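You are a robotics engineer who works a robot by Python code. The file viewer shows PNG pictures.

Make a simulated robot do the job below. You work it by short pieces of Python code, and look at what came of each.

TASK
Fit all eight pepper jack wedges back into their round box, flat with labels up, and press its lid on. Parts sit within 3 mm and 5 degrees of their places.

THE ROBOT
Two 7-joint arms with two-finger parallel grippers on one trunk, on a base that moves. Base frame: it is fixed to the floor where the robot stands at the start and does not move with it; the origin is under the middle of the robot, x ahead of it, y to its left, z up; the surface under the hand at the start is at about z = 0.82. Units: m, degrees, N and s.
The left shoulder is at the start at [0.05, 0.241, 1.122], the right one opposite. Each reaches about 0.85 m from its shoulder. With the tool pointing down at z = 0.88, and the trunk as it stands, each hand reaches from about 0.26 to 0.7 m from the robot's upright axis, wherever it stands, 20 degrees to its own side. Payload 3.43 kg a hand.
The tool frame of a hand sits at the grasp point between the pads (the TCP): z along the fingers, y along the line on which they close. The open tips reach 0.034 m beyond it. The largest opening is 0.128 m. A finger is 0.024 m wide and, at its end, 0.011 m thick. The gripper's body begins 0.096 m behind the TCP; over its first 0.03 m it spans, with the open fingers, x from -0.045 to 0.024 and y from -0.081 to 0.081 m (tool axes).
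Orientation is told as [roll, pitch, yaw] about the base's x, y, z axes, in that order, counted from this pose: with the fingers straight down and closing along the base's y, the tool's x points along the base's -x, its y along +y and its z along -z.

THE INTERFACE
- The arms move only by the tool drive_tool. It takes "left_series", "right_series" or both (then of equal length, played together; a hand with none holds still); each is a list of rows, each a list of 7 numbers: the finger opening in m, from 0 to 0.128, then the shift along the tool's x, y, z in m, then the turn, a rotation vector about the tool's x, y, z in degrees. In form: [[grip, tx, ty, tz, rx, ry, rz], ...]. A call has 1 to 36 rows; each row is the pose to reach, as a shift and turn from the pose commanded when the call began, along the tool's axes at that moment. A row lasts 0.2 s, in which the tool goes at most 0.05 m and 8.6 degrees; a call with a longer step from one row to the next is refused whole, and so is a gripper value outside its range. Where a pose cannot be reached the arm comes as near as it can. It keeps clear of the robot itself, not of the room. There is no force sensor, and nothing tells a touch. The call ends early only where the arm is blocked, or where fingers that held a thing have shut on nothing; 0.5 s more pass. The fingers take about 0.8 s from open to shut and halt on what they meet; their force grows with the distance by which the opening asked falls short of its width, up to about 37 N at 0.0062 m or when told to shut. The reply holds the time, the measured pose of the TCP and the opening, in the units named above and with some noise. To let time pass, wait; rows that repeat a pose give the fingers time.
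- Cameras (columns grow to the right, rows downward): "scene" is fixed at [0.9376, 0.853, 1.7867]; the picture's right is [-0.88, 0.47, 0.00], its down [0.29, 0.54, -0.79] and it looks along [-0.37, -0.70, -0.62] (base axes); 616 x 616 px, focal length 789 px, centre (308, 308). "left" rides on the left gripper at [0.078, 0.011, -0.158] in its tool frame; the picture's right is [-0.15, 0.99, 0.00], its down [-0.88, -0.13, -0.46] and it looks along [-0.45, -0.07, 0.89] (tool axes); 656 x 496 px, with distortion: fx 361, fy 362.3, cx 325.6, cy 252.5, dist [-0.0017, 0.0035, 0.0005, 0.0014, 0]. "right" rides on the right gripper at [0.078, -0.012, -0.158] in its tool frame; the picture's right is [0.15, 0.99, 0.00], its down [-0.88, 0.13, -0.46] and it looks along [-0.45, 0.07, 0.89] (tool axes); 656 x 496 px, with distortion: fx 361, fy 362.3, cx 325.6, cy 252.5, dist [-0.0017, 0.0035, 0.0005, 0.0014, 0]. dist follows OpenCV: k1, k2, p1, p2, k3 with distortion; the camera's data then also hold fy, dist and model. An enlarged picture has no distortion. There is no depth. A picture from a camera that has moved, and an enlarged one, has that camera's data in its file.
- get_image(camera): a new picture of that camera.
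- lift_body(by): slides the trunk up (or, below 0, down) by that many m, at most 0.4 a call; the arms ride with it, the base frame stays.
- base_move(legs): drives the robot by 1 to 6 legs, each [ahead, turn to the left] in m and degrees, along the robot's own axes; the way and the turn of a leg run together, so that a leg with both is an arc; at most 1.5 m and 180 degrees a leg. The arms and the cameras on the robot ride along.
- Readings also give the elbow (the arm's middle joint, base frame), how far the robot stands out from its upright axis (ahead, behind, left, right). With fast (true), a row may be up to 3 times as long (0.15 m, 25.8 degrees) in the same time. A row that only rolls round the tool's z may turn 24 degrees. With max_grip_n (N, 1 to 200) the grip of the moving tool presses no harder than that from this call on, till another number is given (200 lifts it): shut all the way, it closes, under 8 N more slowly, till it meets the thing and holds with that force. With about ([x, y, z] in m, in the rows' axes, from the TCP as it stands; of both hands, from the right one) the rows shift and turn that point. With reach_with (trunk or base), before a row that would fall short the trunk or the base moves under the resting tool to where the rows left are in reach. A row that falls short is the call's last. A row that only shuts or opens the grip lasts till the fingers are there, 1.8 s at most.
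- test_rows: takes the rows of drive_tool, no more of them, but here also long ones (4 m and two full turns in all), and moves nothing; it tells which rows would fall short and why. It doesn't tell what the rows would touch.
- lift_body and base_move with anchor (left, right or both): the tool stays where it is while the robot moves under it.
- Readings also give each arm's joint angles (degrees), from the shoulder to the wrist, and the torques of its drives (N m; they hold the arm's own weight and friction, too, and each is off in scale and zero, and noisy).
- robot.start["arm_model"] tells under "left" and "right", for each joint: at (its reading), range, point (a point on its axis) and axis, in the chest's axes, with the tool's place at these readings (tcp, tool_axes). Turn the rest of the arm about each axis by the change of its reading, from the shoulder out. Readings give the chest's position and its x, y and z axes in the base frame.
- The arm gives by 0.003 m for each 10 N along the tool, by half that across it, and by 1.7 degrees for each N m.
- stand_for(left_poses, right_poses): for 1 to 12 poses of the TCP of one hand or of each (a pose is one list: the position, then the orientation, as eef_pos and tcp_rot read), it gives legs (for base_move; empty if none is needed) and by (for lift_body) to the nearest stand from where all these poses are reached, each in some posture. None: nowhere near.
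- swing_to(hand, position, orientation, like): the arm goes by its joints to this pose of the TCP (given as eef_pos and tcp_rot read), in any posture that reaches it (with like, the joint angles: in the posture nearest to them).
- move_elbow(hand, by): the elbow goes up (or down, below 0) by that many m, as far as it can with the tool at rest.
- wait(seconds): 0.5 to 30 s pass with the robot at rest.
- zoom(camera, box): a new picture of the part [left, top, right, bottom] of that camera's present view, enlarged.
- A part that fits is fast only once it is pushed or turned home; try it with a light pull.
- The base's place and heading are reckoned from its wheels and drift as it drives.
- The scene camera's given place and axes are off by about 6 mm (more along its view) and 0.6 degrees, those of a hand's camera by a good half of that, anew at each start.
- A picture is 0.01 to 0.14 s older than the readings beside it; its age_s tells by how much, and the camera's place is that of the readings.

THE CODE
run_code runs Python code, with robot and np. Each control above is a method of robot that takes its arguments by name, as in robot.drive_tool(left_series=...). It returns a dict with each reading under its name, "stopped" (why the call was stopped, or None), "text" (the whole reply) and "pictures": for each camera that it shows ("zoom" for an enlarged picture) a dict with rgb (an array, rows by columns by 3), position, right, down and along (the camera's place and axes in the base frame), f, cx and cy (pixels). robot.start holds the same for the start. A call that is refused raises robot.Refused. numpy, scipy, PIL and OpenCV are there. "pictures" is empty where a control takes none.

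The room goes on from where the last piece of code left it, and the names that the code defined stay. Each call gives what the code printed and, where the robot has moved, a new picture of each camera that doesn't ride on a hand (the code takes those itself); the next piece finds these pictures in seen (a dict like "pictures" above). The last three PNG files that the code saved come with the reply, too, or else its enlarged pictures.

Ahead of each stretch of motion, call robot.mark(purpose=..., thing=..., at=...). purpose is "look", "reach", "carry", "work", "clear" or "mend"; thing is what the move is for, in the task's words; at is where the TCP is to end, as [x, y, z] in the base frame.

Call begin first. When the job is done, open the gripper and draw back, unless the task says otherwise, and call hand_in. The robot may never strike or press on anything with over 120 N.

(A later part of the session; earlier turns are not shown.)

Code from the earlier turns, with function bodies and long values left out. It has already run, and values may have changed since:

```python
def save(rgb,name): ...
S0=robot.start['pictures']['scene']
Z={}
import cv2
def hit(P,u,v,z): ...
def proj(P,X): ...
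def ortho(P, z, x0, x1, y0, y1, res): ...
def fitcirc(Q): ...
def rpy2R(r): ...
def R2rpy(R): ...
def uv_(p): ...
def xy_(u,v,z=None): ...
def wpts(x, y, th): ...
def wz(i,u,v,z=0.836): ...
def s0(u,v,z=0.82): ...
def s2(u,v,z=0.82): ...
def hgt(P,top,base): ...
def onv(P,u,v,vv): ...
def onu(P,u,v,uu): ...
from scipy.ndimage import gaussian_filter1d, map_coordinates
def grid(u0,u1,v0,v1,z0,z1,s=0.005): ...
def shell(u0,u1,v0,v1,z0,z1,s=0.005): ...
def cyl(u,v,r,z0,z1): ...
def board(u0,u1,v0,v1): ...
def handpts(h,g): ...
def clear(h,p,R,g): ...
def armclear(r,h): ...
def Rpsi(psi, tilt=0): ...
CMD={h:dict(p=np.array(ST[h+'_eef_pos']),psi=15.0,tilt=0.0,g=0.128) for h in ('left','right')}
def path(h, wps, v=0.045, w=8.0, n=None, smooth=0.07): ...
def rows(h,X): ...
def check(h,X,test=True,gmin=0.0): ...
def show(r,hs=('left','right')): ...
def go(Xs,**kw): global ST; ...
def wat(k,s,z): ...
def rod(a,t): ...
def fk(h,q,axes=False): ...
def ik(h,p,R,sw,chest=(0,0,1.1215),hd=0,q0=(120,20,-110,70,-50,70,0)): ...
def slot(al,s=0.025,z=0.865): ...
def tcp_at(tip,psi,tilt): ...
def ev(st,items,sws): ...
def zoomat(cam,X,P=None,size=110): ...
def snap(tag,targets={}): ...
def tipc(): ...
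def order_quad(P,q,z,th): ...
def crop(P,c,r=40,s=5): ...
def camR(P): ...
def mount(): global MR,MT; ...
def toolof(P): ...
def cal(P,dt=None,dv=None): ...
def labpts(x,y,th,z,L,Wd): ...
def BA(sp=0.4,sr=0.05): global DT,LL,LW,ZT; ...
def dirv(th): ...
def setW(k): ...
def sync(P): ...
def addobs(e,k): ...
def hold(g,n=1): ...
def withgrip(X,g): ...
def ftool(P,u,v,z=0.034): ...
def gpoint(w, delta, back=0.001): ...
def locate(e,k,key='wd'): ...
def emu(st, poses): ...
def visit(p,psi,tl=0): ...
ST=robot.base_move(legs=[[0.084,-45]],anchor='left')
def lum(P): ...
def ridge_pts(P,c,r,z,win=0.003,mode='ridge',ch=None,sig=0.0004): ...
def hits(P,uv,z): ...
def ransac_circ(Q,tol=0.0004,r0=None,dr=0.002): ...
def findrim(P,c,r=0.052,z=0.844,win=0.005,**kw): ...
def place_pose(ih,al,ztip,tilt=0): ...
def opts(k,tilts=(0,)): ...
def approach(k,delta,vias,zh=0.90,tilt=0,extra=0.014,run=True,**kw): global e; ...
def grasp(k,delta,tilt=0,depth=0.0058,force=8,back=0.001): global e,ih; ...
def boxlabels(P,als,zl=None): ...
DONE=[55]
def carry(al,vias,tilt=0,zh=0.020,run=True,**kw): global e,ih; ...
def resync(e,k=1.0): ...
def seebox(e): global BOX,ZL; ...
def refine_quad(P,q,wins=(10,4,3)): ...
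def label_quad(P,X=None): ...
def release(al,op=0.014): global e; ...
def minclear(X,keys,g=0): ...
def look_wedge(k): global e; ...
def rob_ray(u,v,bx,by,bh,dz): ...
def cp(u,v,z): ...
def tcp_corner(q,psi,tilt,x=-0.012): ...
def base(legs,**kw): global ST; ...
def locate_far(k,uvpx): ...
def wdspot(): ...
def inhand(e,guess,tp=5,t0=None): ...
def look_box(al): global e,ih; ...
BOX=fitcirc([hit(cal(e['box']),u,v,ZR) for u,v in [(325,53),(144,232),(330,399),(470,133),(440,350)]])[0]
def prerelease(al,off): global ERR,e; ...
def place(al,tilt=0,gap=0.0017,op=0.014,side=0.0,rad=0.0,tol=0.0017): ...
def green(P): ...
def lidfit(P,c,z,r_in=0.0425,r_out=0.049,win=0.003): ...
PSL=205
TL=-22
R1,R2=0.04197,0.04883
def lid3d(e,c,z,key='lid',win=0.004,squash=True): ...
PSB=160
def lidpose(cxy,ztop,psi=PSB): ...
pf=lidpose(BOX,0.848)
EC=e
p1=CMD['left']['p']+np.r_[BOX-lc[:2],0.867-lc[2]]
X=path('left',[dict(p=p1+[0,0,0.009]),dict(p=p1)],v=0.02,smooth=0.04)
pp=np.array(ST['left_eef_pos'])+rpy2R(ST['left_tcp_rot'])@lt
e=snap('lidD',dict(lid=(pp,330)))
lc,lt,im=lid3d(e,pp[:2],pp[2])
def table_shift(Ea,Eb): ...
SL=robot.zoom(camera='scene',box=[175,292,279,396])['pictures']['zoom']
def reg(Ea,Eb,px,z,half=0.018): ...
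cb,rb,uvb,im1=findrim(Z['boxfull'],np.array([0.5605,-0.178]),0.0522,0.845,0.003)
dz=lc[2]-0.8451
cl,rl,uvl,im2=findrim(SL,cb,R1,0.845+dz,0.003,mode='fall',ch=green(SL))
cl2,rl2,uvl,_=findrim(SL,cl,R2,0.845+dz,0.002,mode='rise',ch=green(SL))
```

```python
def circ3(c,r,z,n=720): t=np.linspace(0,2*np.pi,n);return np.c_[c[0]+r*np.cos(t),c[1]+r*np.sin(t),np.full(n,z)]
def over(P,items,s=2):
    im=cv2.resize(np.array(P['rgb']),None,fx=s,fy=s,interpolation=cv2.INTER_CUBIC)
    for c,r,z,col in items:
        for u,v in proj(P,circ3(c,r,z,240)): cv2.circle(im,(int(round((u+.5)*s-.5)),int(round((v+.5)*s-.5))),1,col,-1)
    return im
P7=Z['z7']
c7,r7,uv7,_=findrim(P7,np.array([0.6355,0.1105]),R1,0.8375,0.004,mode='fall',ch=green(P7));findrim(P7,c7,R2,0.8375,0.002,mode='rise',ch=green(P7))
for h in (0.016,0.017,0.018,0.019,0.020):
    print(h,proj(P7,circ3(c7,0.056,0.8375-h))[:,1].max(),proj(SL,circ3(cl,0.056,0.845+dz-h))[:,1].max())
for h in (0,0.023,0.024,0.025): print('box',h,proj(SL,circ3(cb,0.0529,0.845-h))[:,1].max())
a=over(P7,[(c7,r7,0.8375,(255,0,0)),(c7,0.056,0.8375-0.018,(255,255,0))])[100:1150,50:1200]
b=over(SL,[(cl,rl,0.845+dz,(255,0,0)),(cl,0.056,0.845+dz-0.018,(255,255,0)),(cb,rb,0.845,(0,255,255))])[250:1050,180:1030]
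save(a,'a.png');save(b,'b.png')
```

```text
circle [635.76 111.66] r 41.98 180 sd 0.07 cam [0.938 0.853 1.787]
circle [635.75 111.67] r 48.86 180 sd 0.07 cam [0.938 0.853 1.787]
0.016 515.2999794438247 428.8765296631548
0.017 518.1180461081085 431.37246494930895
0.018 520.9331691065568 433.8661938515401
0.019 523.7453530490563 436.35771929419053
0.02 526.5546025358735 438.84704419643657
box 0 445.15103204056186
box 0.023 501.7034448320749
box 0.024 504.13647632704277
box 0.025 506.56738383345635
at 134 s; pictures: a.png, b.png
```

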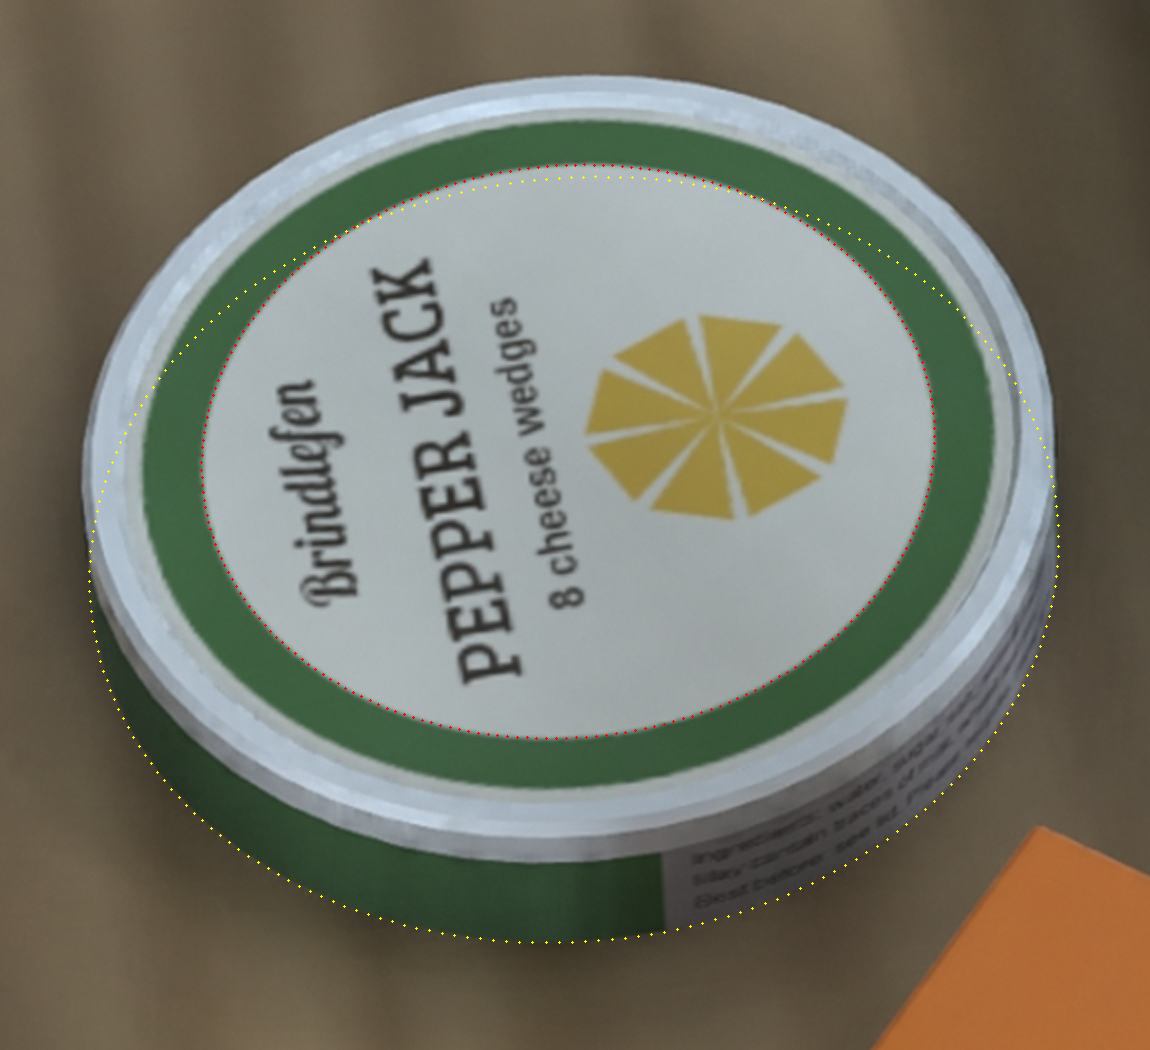

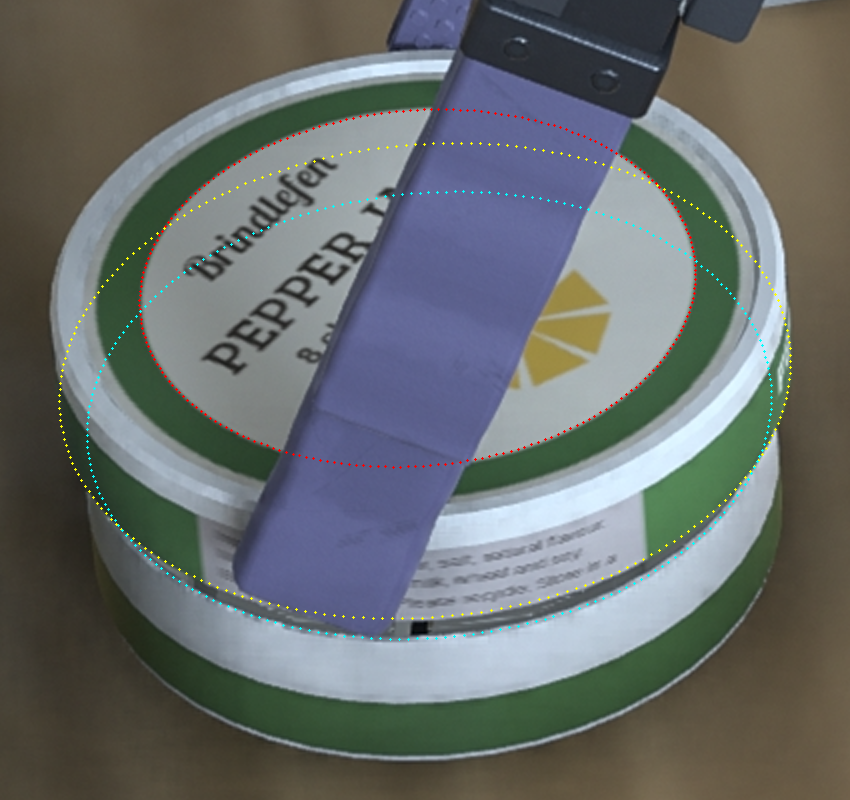

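```python
print('torques',ST['left_joint torques']);T0=np.array(ST['left_joint torques'])
p0=CMD['left']['p'].copy();LC0=lc.copy();CL0=cl.copy()
p1=p0+[-0.0003,0.0004,-0.013]
X=path('left',[dict(p=p1)],v=0.005);X[:,5]=0.10
go({'left':X})
def lidstate(tag,zg):
    global e,lc,SL
    e=snap(tag,dict(lid=(np.r_[BOX,zg],330)));sync(e['full']);lc,lt_,im=lid3d(e,lc[:2],zg)
    SL=robot.zoom(camera='scene',box=[175,296,279,400])['pictures']['zoom']
    print('torques',ST['left_joint torques']);save(cv2.resize(np.array(SL['rgb']),None,fx=1.6,fy=1.6,interpolation=cv2.INTER_CUBIC),'b.png')
    return scenelid(SL,zg+0.002)
def scenelid(SL,zg):
    vd=cb-SL['position'][:2];vd/=np.linalg.norm(vd)
    c1,r1,uv,_=findrim(SL,cb,R2,zg,0.003,mode='rise',ch=green(SL));k=(SL['position'][2]-zg)/np.linalg.norm(cb-SL['position'][:2])
    print('scene: label above rim if centred %.2f mm, sideways %.2f mm'%((zg+(c1-cb)@vd*k-0.845)*1000,(c1-cb)@[-vd[1],vd[0]]*1000))
lidstate('lidE',0.854)
```

```text
torques [1.68, 1.36, 6.28, -0.66, -0.07, -0.63, 0.07]
left [0.5428, -0.1711, 0.88] [0.4, 22.1, 145.4] w 0.1112 err mm [ 0.8 -0.8  2.7] q [85.0, 116.2, -108.7, 96.1, -90.2, 44.6, 0.7] elbow [0.2325, 0.0238, 1.2176] ('sign1', np.float64(0.109))
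t 135.5 stopped None chest [-0.1623, -0.3288, 1.2118] base [-0.1614, -0.3302, -55.9]
tool-cmd mm [ 0.21 -0.47  1.52] rot [-0.32  0.09  0.28]
circle [ 548.36 -175.04] r 42.27 180 sd 0.04 cam [ 0.547 -0.188  1.051]
circle [ 548.36 -175.08] r 49.20 180 sd 0.04 cam [ 0.547 -0.188  1.051]
lid [ 548.36 -175.06  855.53    0.03    0.51   -0.02] in tool [-1.77 -0.1  24.4 ]
torques [1.12, 1.84, 5.48, -0.13, -0.06, -0.44, 0.07]
circle [ 560.01 -180.  ] r 49.06 129 sd 0.20 cam [0.938 0.853 1.787]
scene: label above rim if centred 12.59 mm, sideways 0.23 mm
at 135 s; pictures: scene, b.png
```

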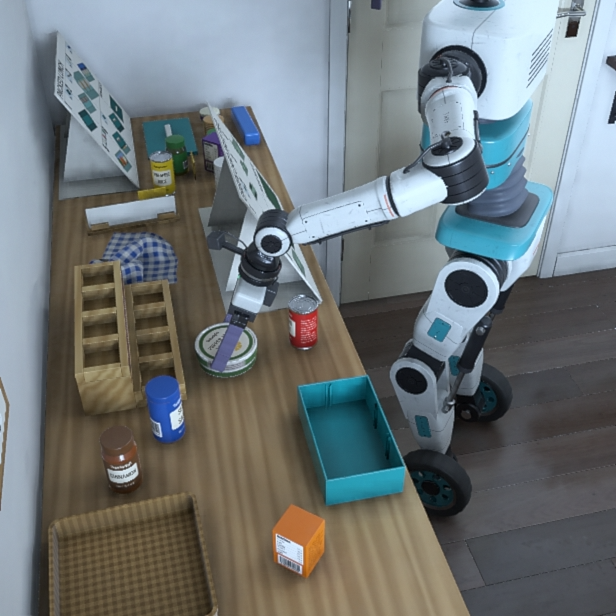

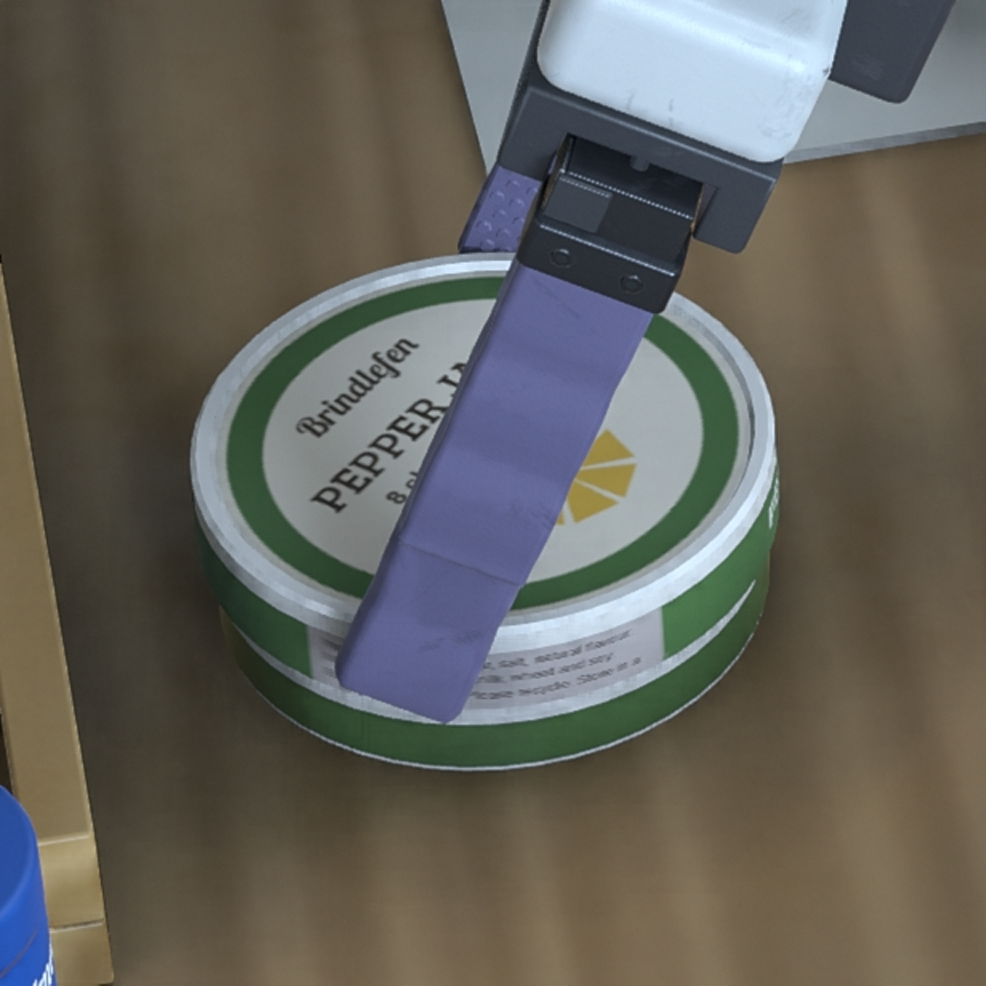

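```python
p1=CMD['left']['p']+[0,0,-0.012]
robot.mark(purpose='work',thing='lid of the round box',at=p1.tolist())
X=path('left',[dict(p=p1)],v=0.004);X[:,5]=0.10
go({'left':X},max_grip_n=25)
lidstate('lidF',0.848)
def force():
    q=ST['left_joint angles'];P_,R_,pts,ax=fk('left',q,True);c=P_+0.025*R_[:,2];J=np.array([np.cross(a,c-p) for a,p in zip(ax,pts)]);dT=np.array(ST['left_joint torques'])-T0
    print('dT',dT,'Jz',J[:,2].round(3),'Fz',-(J[:,2]@dT)/(J[:,2]@J[:,2]))
force()
```

```text
left [0.5432, -0.1707, 0.8693] [-0.2, 22.1, 145.1] w 0.1105 err mm [ 1.2 -0.4  4. ] q [84.5, 115.3, -110.4, 95.5, -90.8, 42.6, 1.4] elbow [0.2405, 0.0245, 1.2164] ('sign1', np.float64(0.106))
t 136.7 stopped None chest [-0.1628, -0.3289, 1.2119] base [-0.1614, -0.3302, -55.9]
tool-cmd mm [ 0.21 -0.14  3.81] rot [ 0.09 -0.17  0.29]
circle [ 548.45 -174.72] r 41.49 180 sd 0.03 cam [ 0.546 -0.188  1.041]
circle [ 548.47 -174.73] r 48.30 180 sd 0.03 cam [ 0.546 -0.188  1.041]
lid [ 548.46 -174.56  845.84   -0.14    0.07   -0.02] in tool [-1.76 -0.1  24.38]
torques [0.57, 0.07, 4.29, -0.17, 0.01, -0.4, 0.01]
circle [ 561.41 -174.28] r 48.73 152 sd 0.08 cam [0.938 0.853 1.787]
scene: label above rim if centred 1.62 mm, sideways -0.43 mm
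dT [-1.11 -1.29 -1.99  0.49  0.08  0.23 -0.06] Jz [ 0.222  0.042  0.387 -0.01  -0.002 -0.097 -0.   ] Fz 5.221204347153231
at 137 s; pictures: scene, b.png
```

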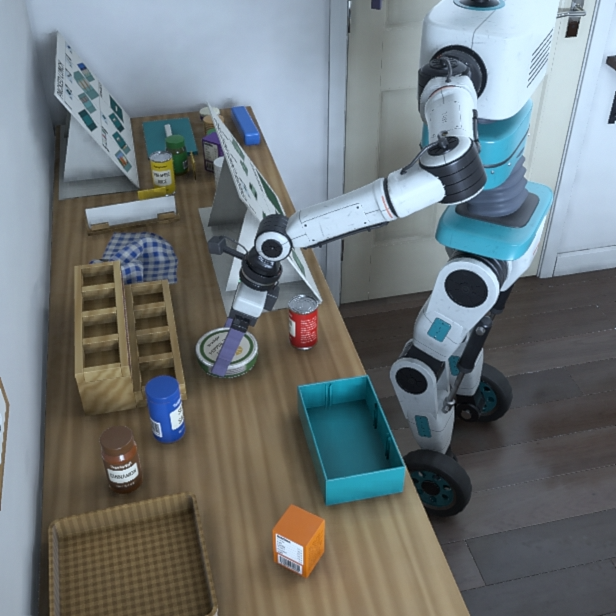

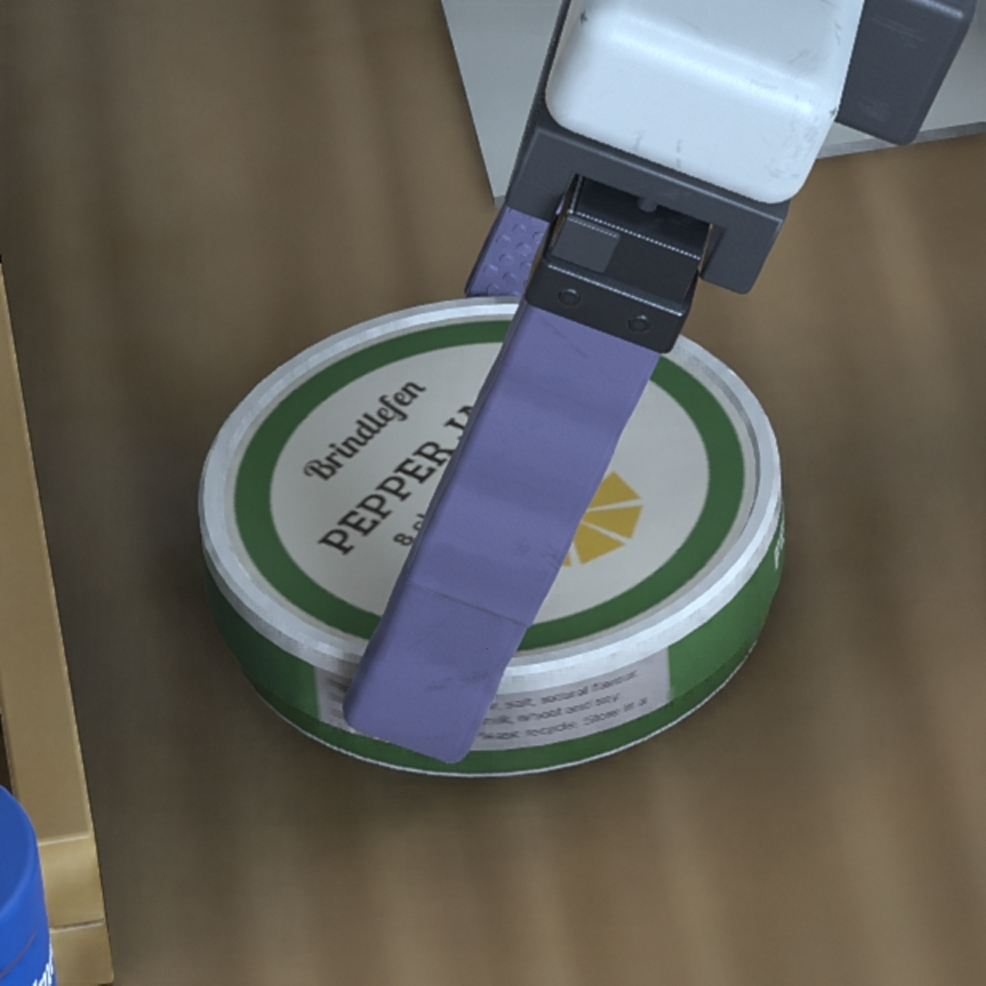

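```python
def boxbottom(SL):
    im=lum(SL);col=im[455:500,330:345].mean(1);g=-gaussian_filter1d(col,0.8,order=2);i=g[15:].argmax()+15;w=np.clip(g[i-1:i+2],0,None);return 455+i+(w[2]-w[0])/w.sum()
print('box bottom row',boxbottom(SL))
p1=CMD['left']['p']+[0,0,-0.005]
X=path('left',[dict(p=p1)],v=0.003);X[:,5]=0.10
go({'left':X})
lidstate('lidG',0.8455);force();print('box bottom row',boxbottom(SL))
```

```text
box bottom row 480.9521040506661
left [0.5433, -0.1705, 0.8682] [-0.2, 22.4, 145.2] w 0.1105 err mm [ 1.3 -0.2  7.9] q [84.4, 115.2, -110.8, 95.3, -90.6, 41.7, 1.3] elbow [0.2401, 0.0221, 1.2158] ('sign1', np.float64(0.107))
t 137.6 stopped None chest [-0.1639, -0.3298, 1.2131] base [-0.1614, -0.3301, -55.9]
tool-cmd mm [0.12 0.82 8.75] rot [-0.09 -0.45  0.45]
circle [ 548.57 -173.63] r 42.03 180 sd 0.03 cam [ 0.545 -0.187  1.041]
circle [ 548.58 -173.64] r 48.92 180 sd 0.04 cam [ 0.545 -0.187  1.041]
lid [ 548.55 -173.65  845.85   -0.08    0.06   -0.02] in tool [-1.71 -0.13 24.37]
torques [-0.48, -0.34, 1.74, -0.14, 0.06, 0.01, 0.06]
circle [ 561.21 -175.32] r 48.75 149 sd 0.08 cam [0.938 0.853 1.787]
scene: label above rim if centred 0.00 mm, sideways -0.26 mm
dT [-2.16 -1.7  -4.54  0.52  0.13  0.64 -0.01] Jz [ 0.223  0.043  0.387 -0.01  -0.002 -0.099 -0.   ] Fz 11.266184235434594
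box bottom row 480.86493073403835
at 138 s; pictures: scene, b.png
```

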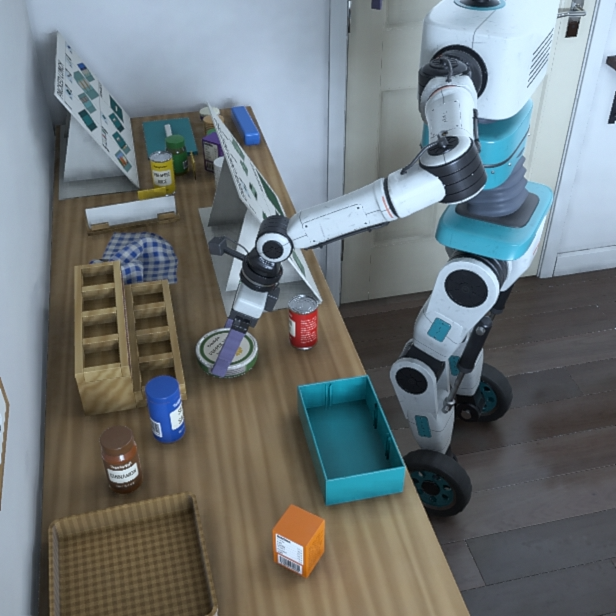

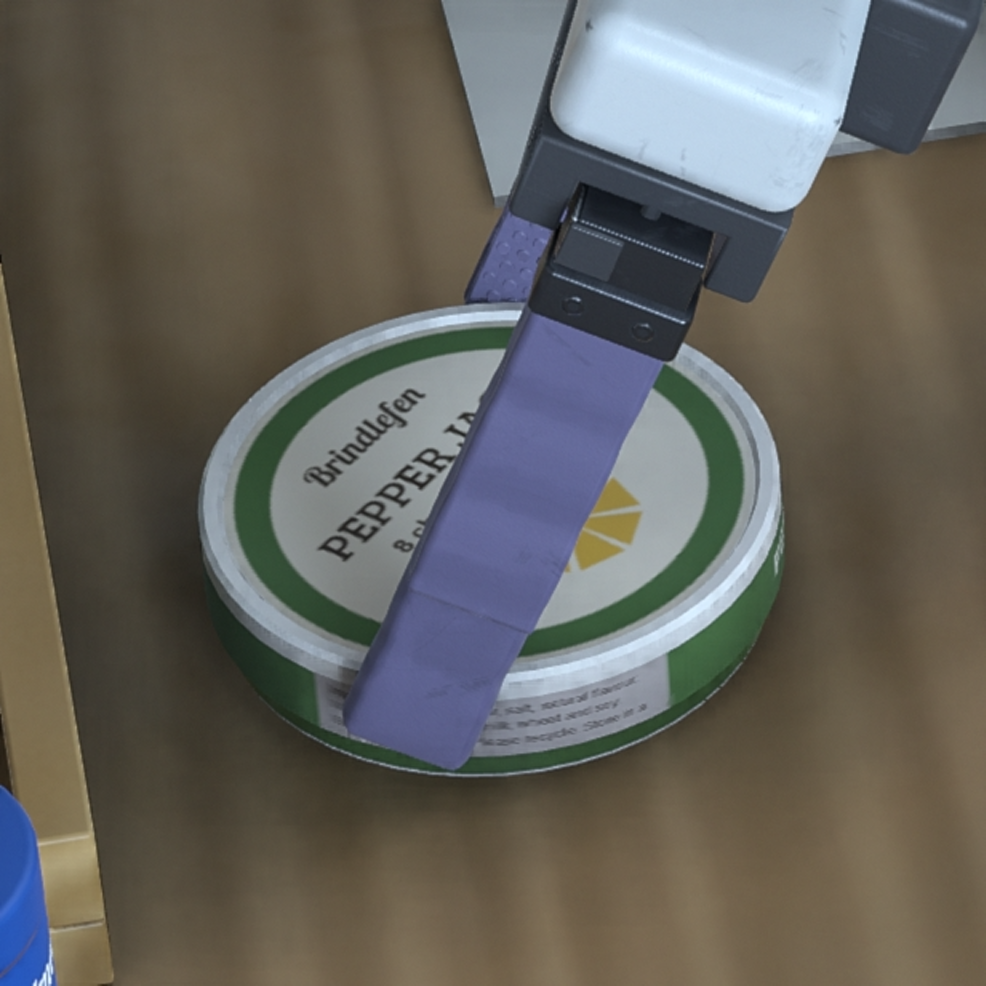

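```python
PPRESS=CMD['left']['p'].copy();SG=SL
p1=PPRESS+[0,0,0.0135]
robot.mark(purpose='work',thing='lid of the round box',at=p1.tolist())
X=path('left',[dict(p=p1)],v=0.004);X[:,5]=0.10
go({'left':X})
lidstate('lidH',0.850);force()
def cropS(S): return cv2.resize(np.array(S['rgb'])[150:520,100:520],None,fx=1.8,fy=1.8,interpolation=cv2.INTER_CUBIC)
save(np.hstack([cropS(SG),cropS(SL)]),'b.png')
```

```text
left [0.5446, -0.1712, 0.8757] [-0.2, 21.8, 145.2] w 0.1105 err mm [ 2.6 -0.9  1.9] q [86.0, 115.9, -109.9, 95.9, -91.4, 44.4, 1.4] elbow [0.2356, 0.0244, 1.2173] ('sign1', np.float64(0.106))
t 139.1 stopped None chest [-0.1622, -0.3296, 1.2138] base [-0.1614, -0.3302, -55.9]
tool-cmd mm [ 2.   -1.43  0.72] rot [ 0.12 -0.2   0.35]
circle [ 550.29 -175.71] r 42.23 180 sd 0.03 cam [ 0.548 -0.19   1.047]
circle [ 550.3  -175.71] r 49.17 180 sd 0.04 cam [ 0.548 -0.19   1.047]
lid [ 550.28 -175.82  851.3     0.02   -0.13   -0.02] in tool [-1.74 -0.1  24.34]
torques [1.58, 1.27, 7.42, 0.01, -0.04, -0.64, 0.09]
circle [ 561.   -177.93] r 48.80 151 sd 0.16 cam [0.938 0.853 1.787]
scene: label above rim if centred 6.66 mm, sideways 0.45 mm
dT [-0.1  -0.09  1.14  0.67  0.03 -0.01  0.02] Jz [ 0.224  0.03   0.391 -0.005 -0.002 -0.098 -0.   ] Fz -1.959877093856943
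at 139 s; pictures: scene, b.png
```

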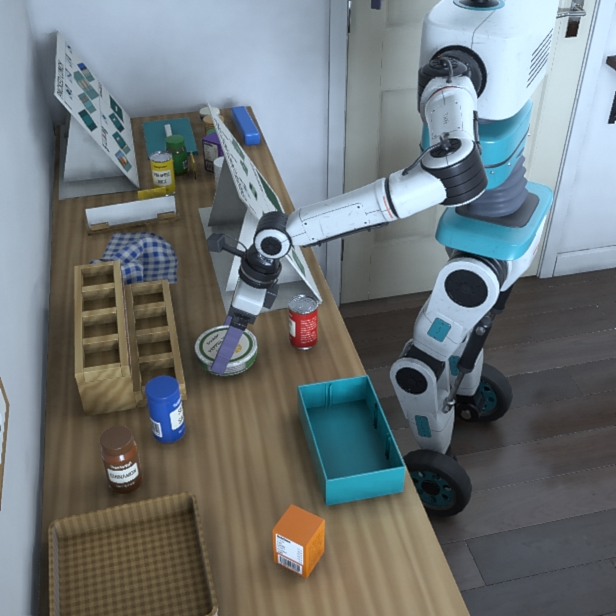

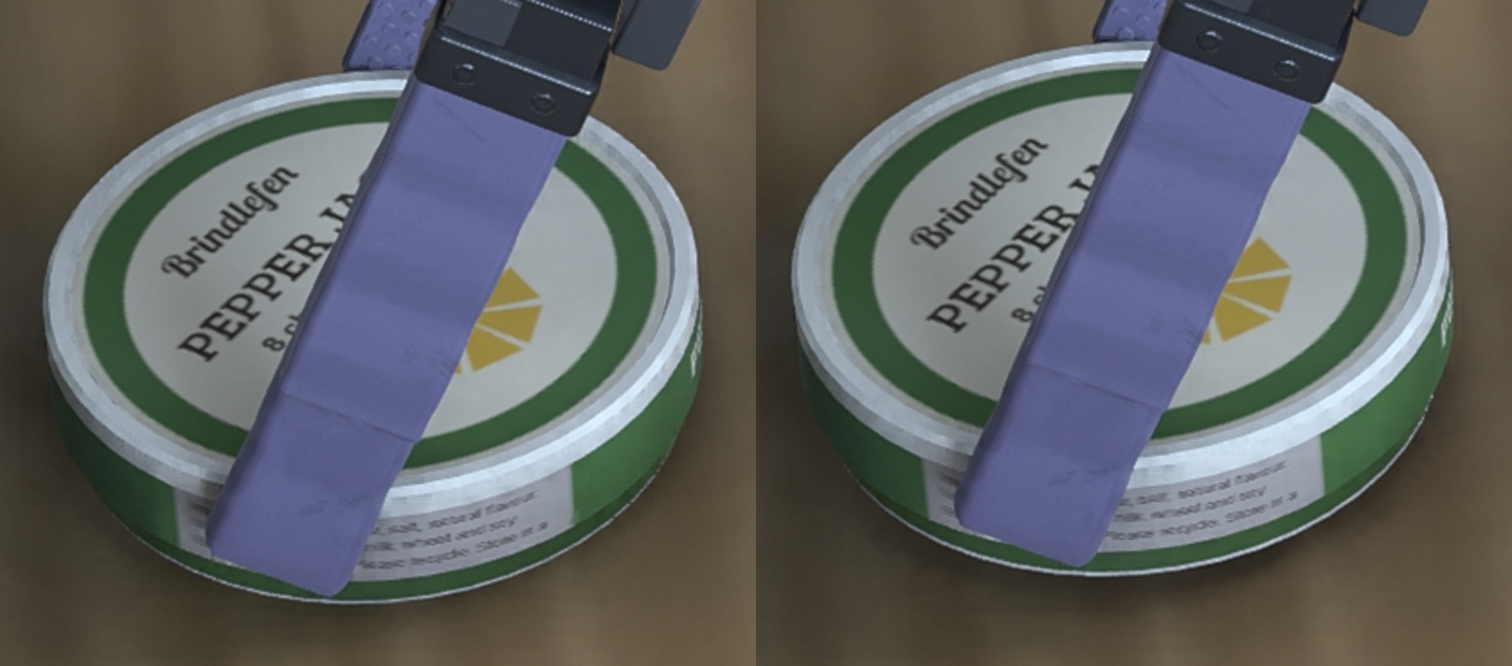

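```python
p1=CMD['left']['p']+[0,0,-0.0085]
robot.mark(purpose='carry',thing='round box',at=p1.tolist())
X=path('left',[dict(p=p1)],v=0.003);X[:,5]=0.10
go({'left':X})
lidstate('lidI',0.8455);force()
```

```text
left [0.5437, -0.1701, 0.8684] [-0.3, 22.2, 145.2] w 0.1105 err mm [1.7 0.2 3.1] q [85.7, 115.5, -111.2, 95.6, -91.5, 42.7, 1.6] elbow [0.2348, 0.0233, 1.2145] ('sign1', np.float64(0.106))
t 140.3 stopped None chest [-0.1624, -0.3296, 1.2139] base [-0.1614, -0.3302, -55.9]
tool-cmd mm [1.25 0.27 3.21] rot [ 0.12 -0.33  0.41]
circle [ 549.61 -174.11] r 41.91 180 sd 0.03 cam [ 0.547 -0.188  1.041]
circle [ 549.62 -174.11] r 48.79 180 sd 0.03 cam [ 0.547 -0.188  1.041]
lid [ 549.61 -174.11  845.3    -0.03   -0.09   -0.03] in tool [-1.72 -0.12 24.34]
torques [0.79, 0.86, 5.25, 0.49, 0.16, -0.15, 0.15]
circle [ 561.69 -176.24] r 48.76 151 sd 0.09 cam [0.938 0.853 1.787]
scene: label above rim if centred 0.60 mm, sideways 0.51 mm
dT [-0.89 -0.5  -1.03  1.15  0.23  0.48  0.08] Jz [ 0.223  0.033  0.388 -0.006 -0.003 -0.098 -0.   ] Fz 3.16835142091015
at 140 s; pictures: scene, b.png
```

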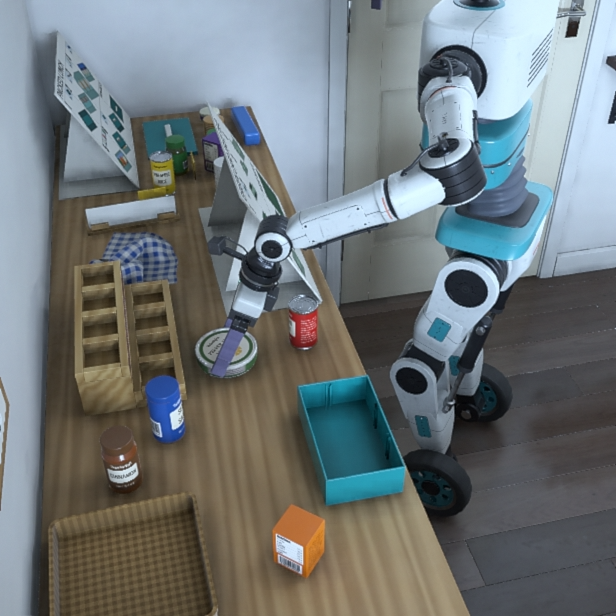

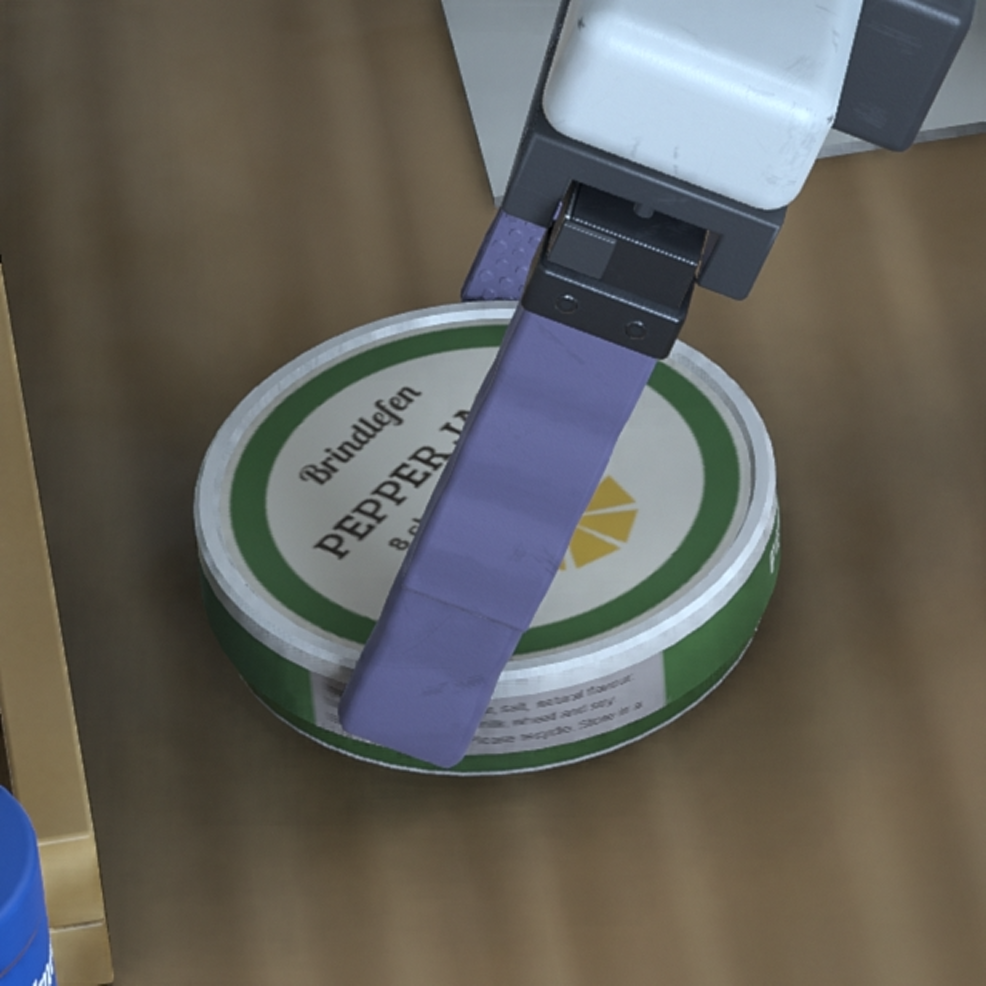

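```python
CMD['left']['g']=0.128
pe=xy_(0.52,0.04,1.04)
X=path('left',[dict(p=CMD['left']['p']+[0,0,0.05]),dict(p=pe,tilt=-15)],v=0.035)
X=np.vstack([hold(0.128),X]);check('left',X)
assert minclear(X,['sign1','can'])>0.03 and 'every row' in robot.test_rows(left_series=rows('left',X))['text']
robot.mark(purpose='clear',thing='round box',at=pe.tolist())
go({'left':X})
e=snap('end',dict(lid=(np.r_[BOX,0.845],200)));lc,_,im=lid3d(e,lc[:2],0.8455)
SL=robot.zoom(camera='scene',box=[175,296,279,400])['pictures']['zoom']
S1=robot.get_image(camera='scene')['pictures']['scene']
d=np.abs(cv2.GaussianBlur(np.array(S1['rgb']),(0,0),1).astype(float)-cv2.GaussianBlur(np.array(S0['rgb']),(0,0),1))
save(np.hstack([S0['rgb'],np.clip(d*4,0,255)]),'a.png');save(np.hstack([e['lid']['rgb'][:500],np.array(SL['rgb'])[60:560]]),'b.png')
```

```text
left 9 rows; clearance {'sign1': (0.05, 2), 'can': (0.045, 0), 'rackL': (0.049, 1)}
every row is in reach
left [0.5136, -0.0969, 1.0405] [0.5, 15.0, 145.0] w 0.1275 err mm [ 1.  -1.   0.5] q [82.6, 126.8, -78.2, 95.3, -82.1, 80.7, -10.1] elbow [0.1863, 0.0459, 1.2363] ('sign1', np.float64(0.237))
t 143.0 stopped None chest [-0.1624, -0.3296, 1.2137] base [-0.1614, -0.3302, -55.9]
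circle [ 549.11 -174.02] r 41.80 180 sd 0.02 cam [ 0.534 -0.125  1.209]
circle [ 549.11 -174.02] r 48.64 180 sd 0.03 cam [ 0.534 -0.125  1.209]
lid [ 549.16 -174.22  844.06   -0.09   -0.01    0.01] in tool [ 21.07  42.2  208.72]
at 143 s; pictures: scene, a.png, b.png
```

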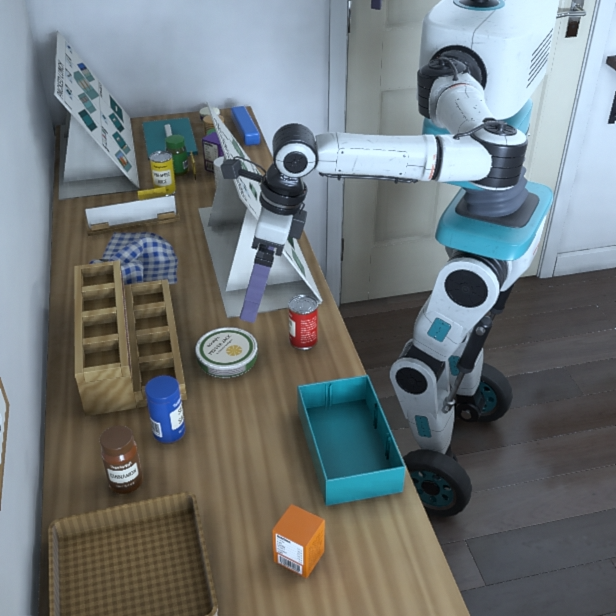

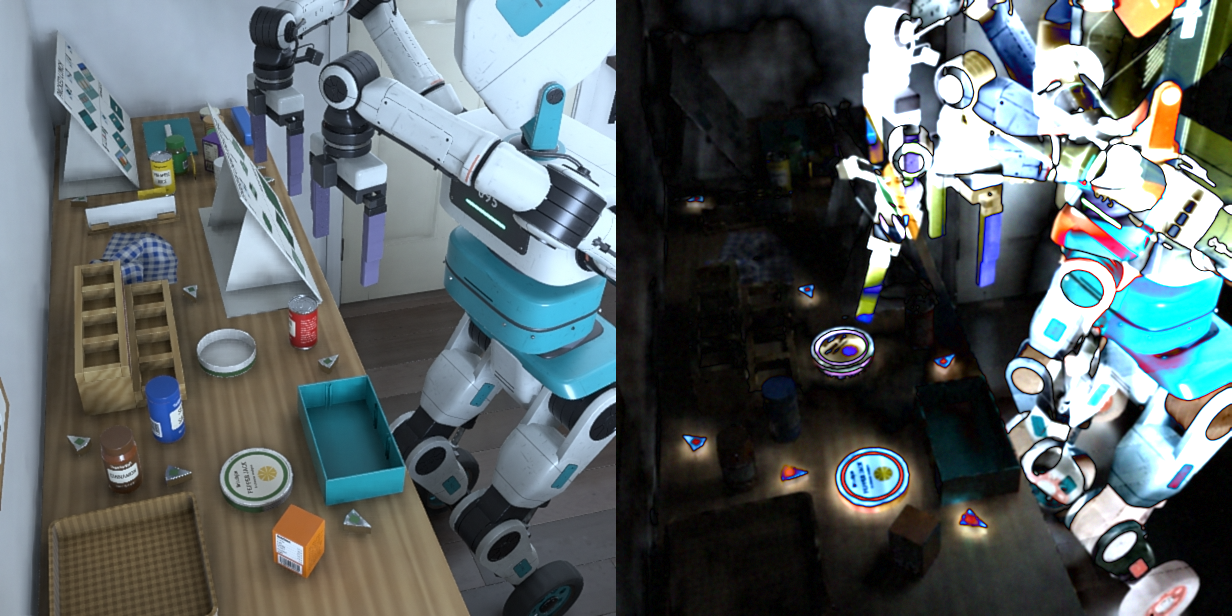

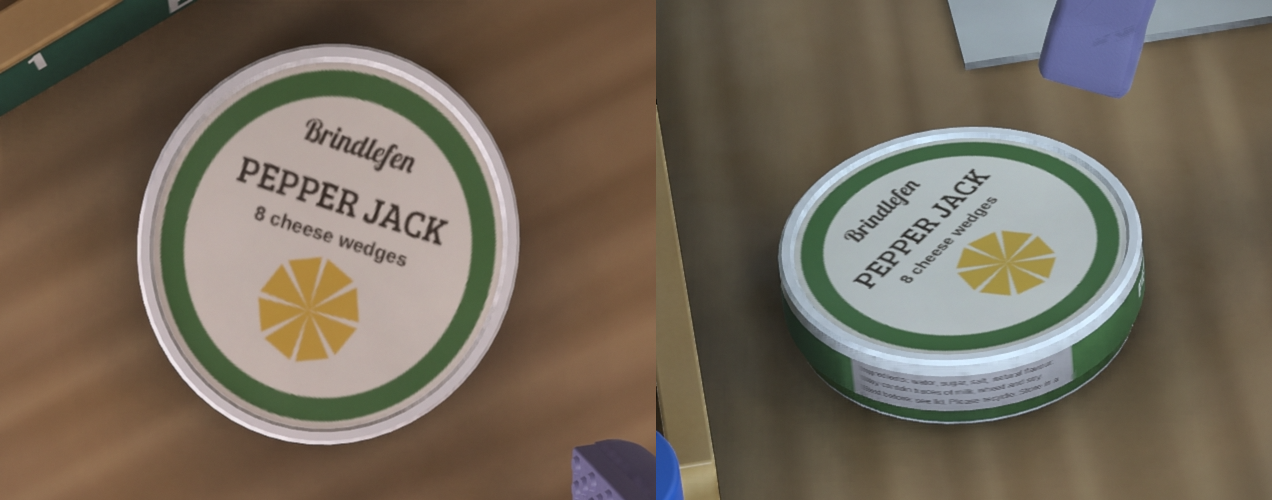

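Request:
hand_in()

```text
Handed in.
```

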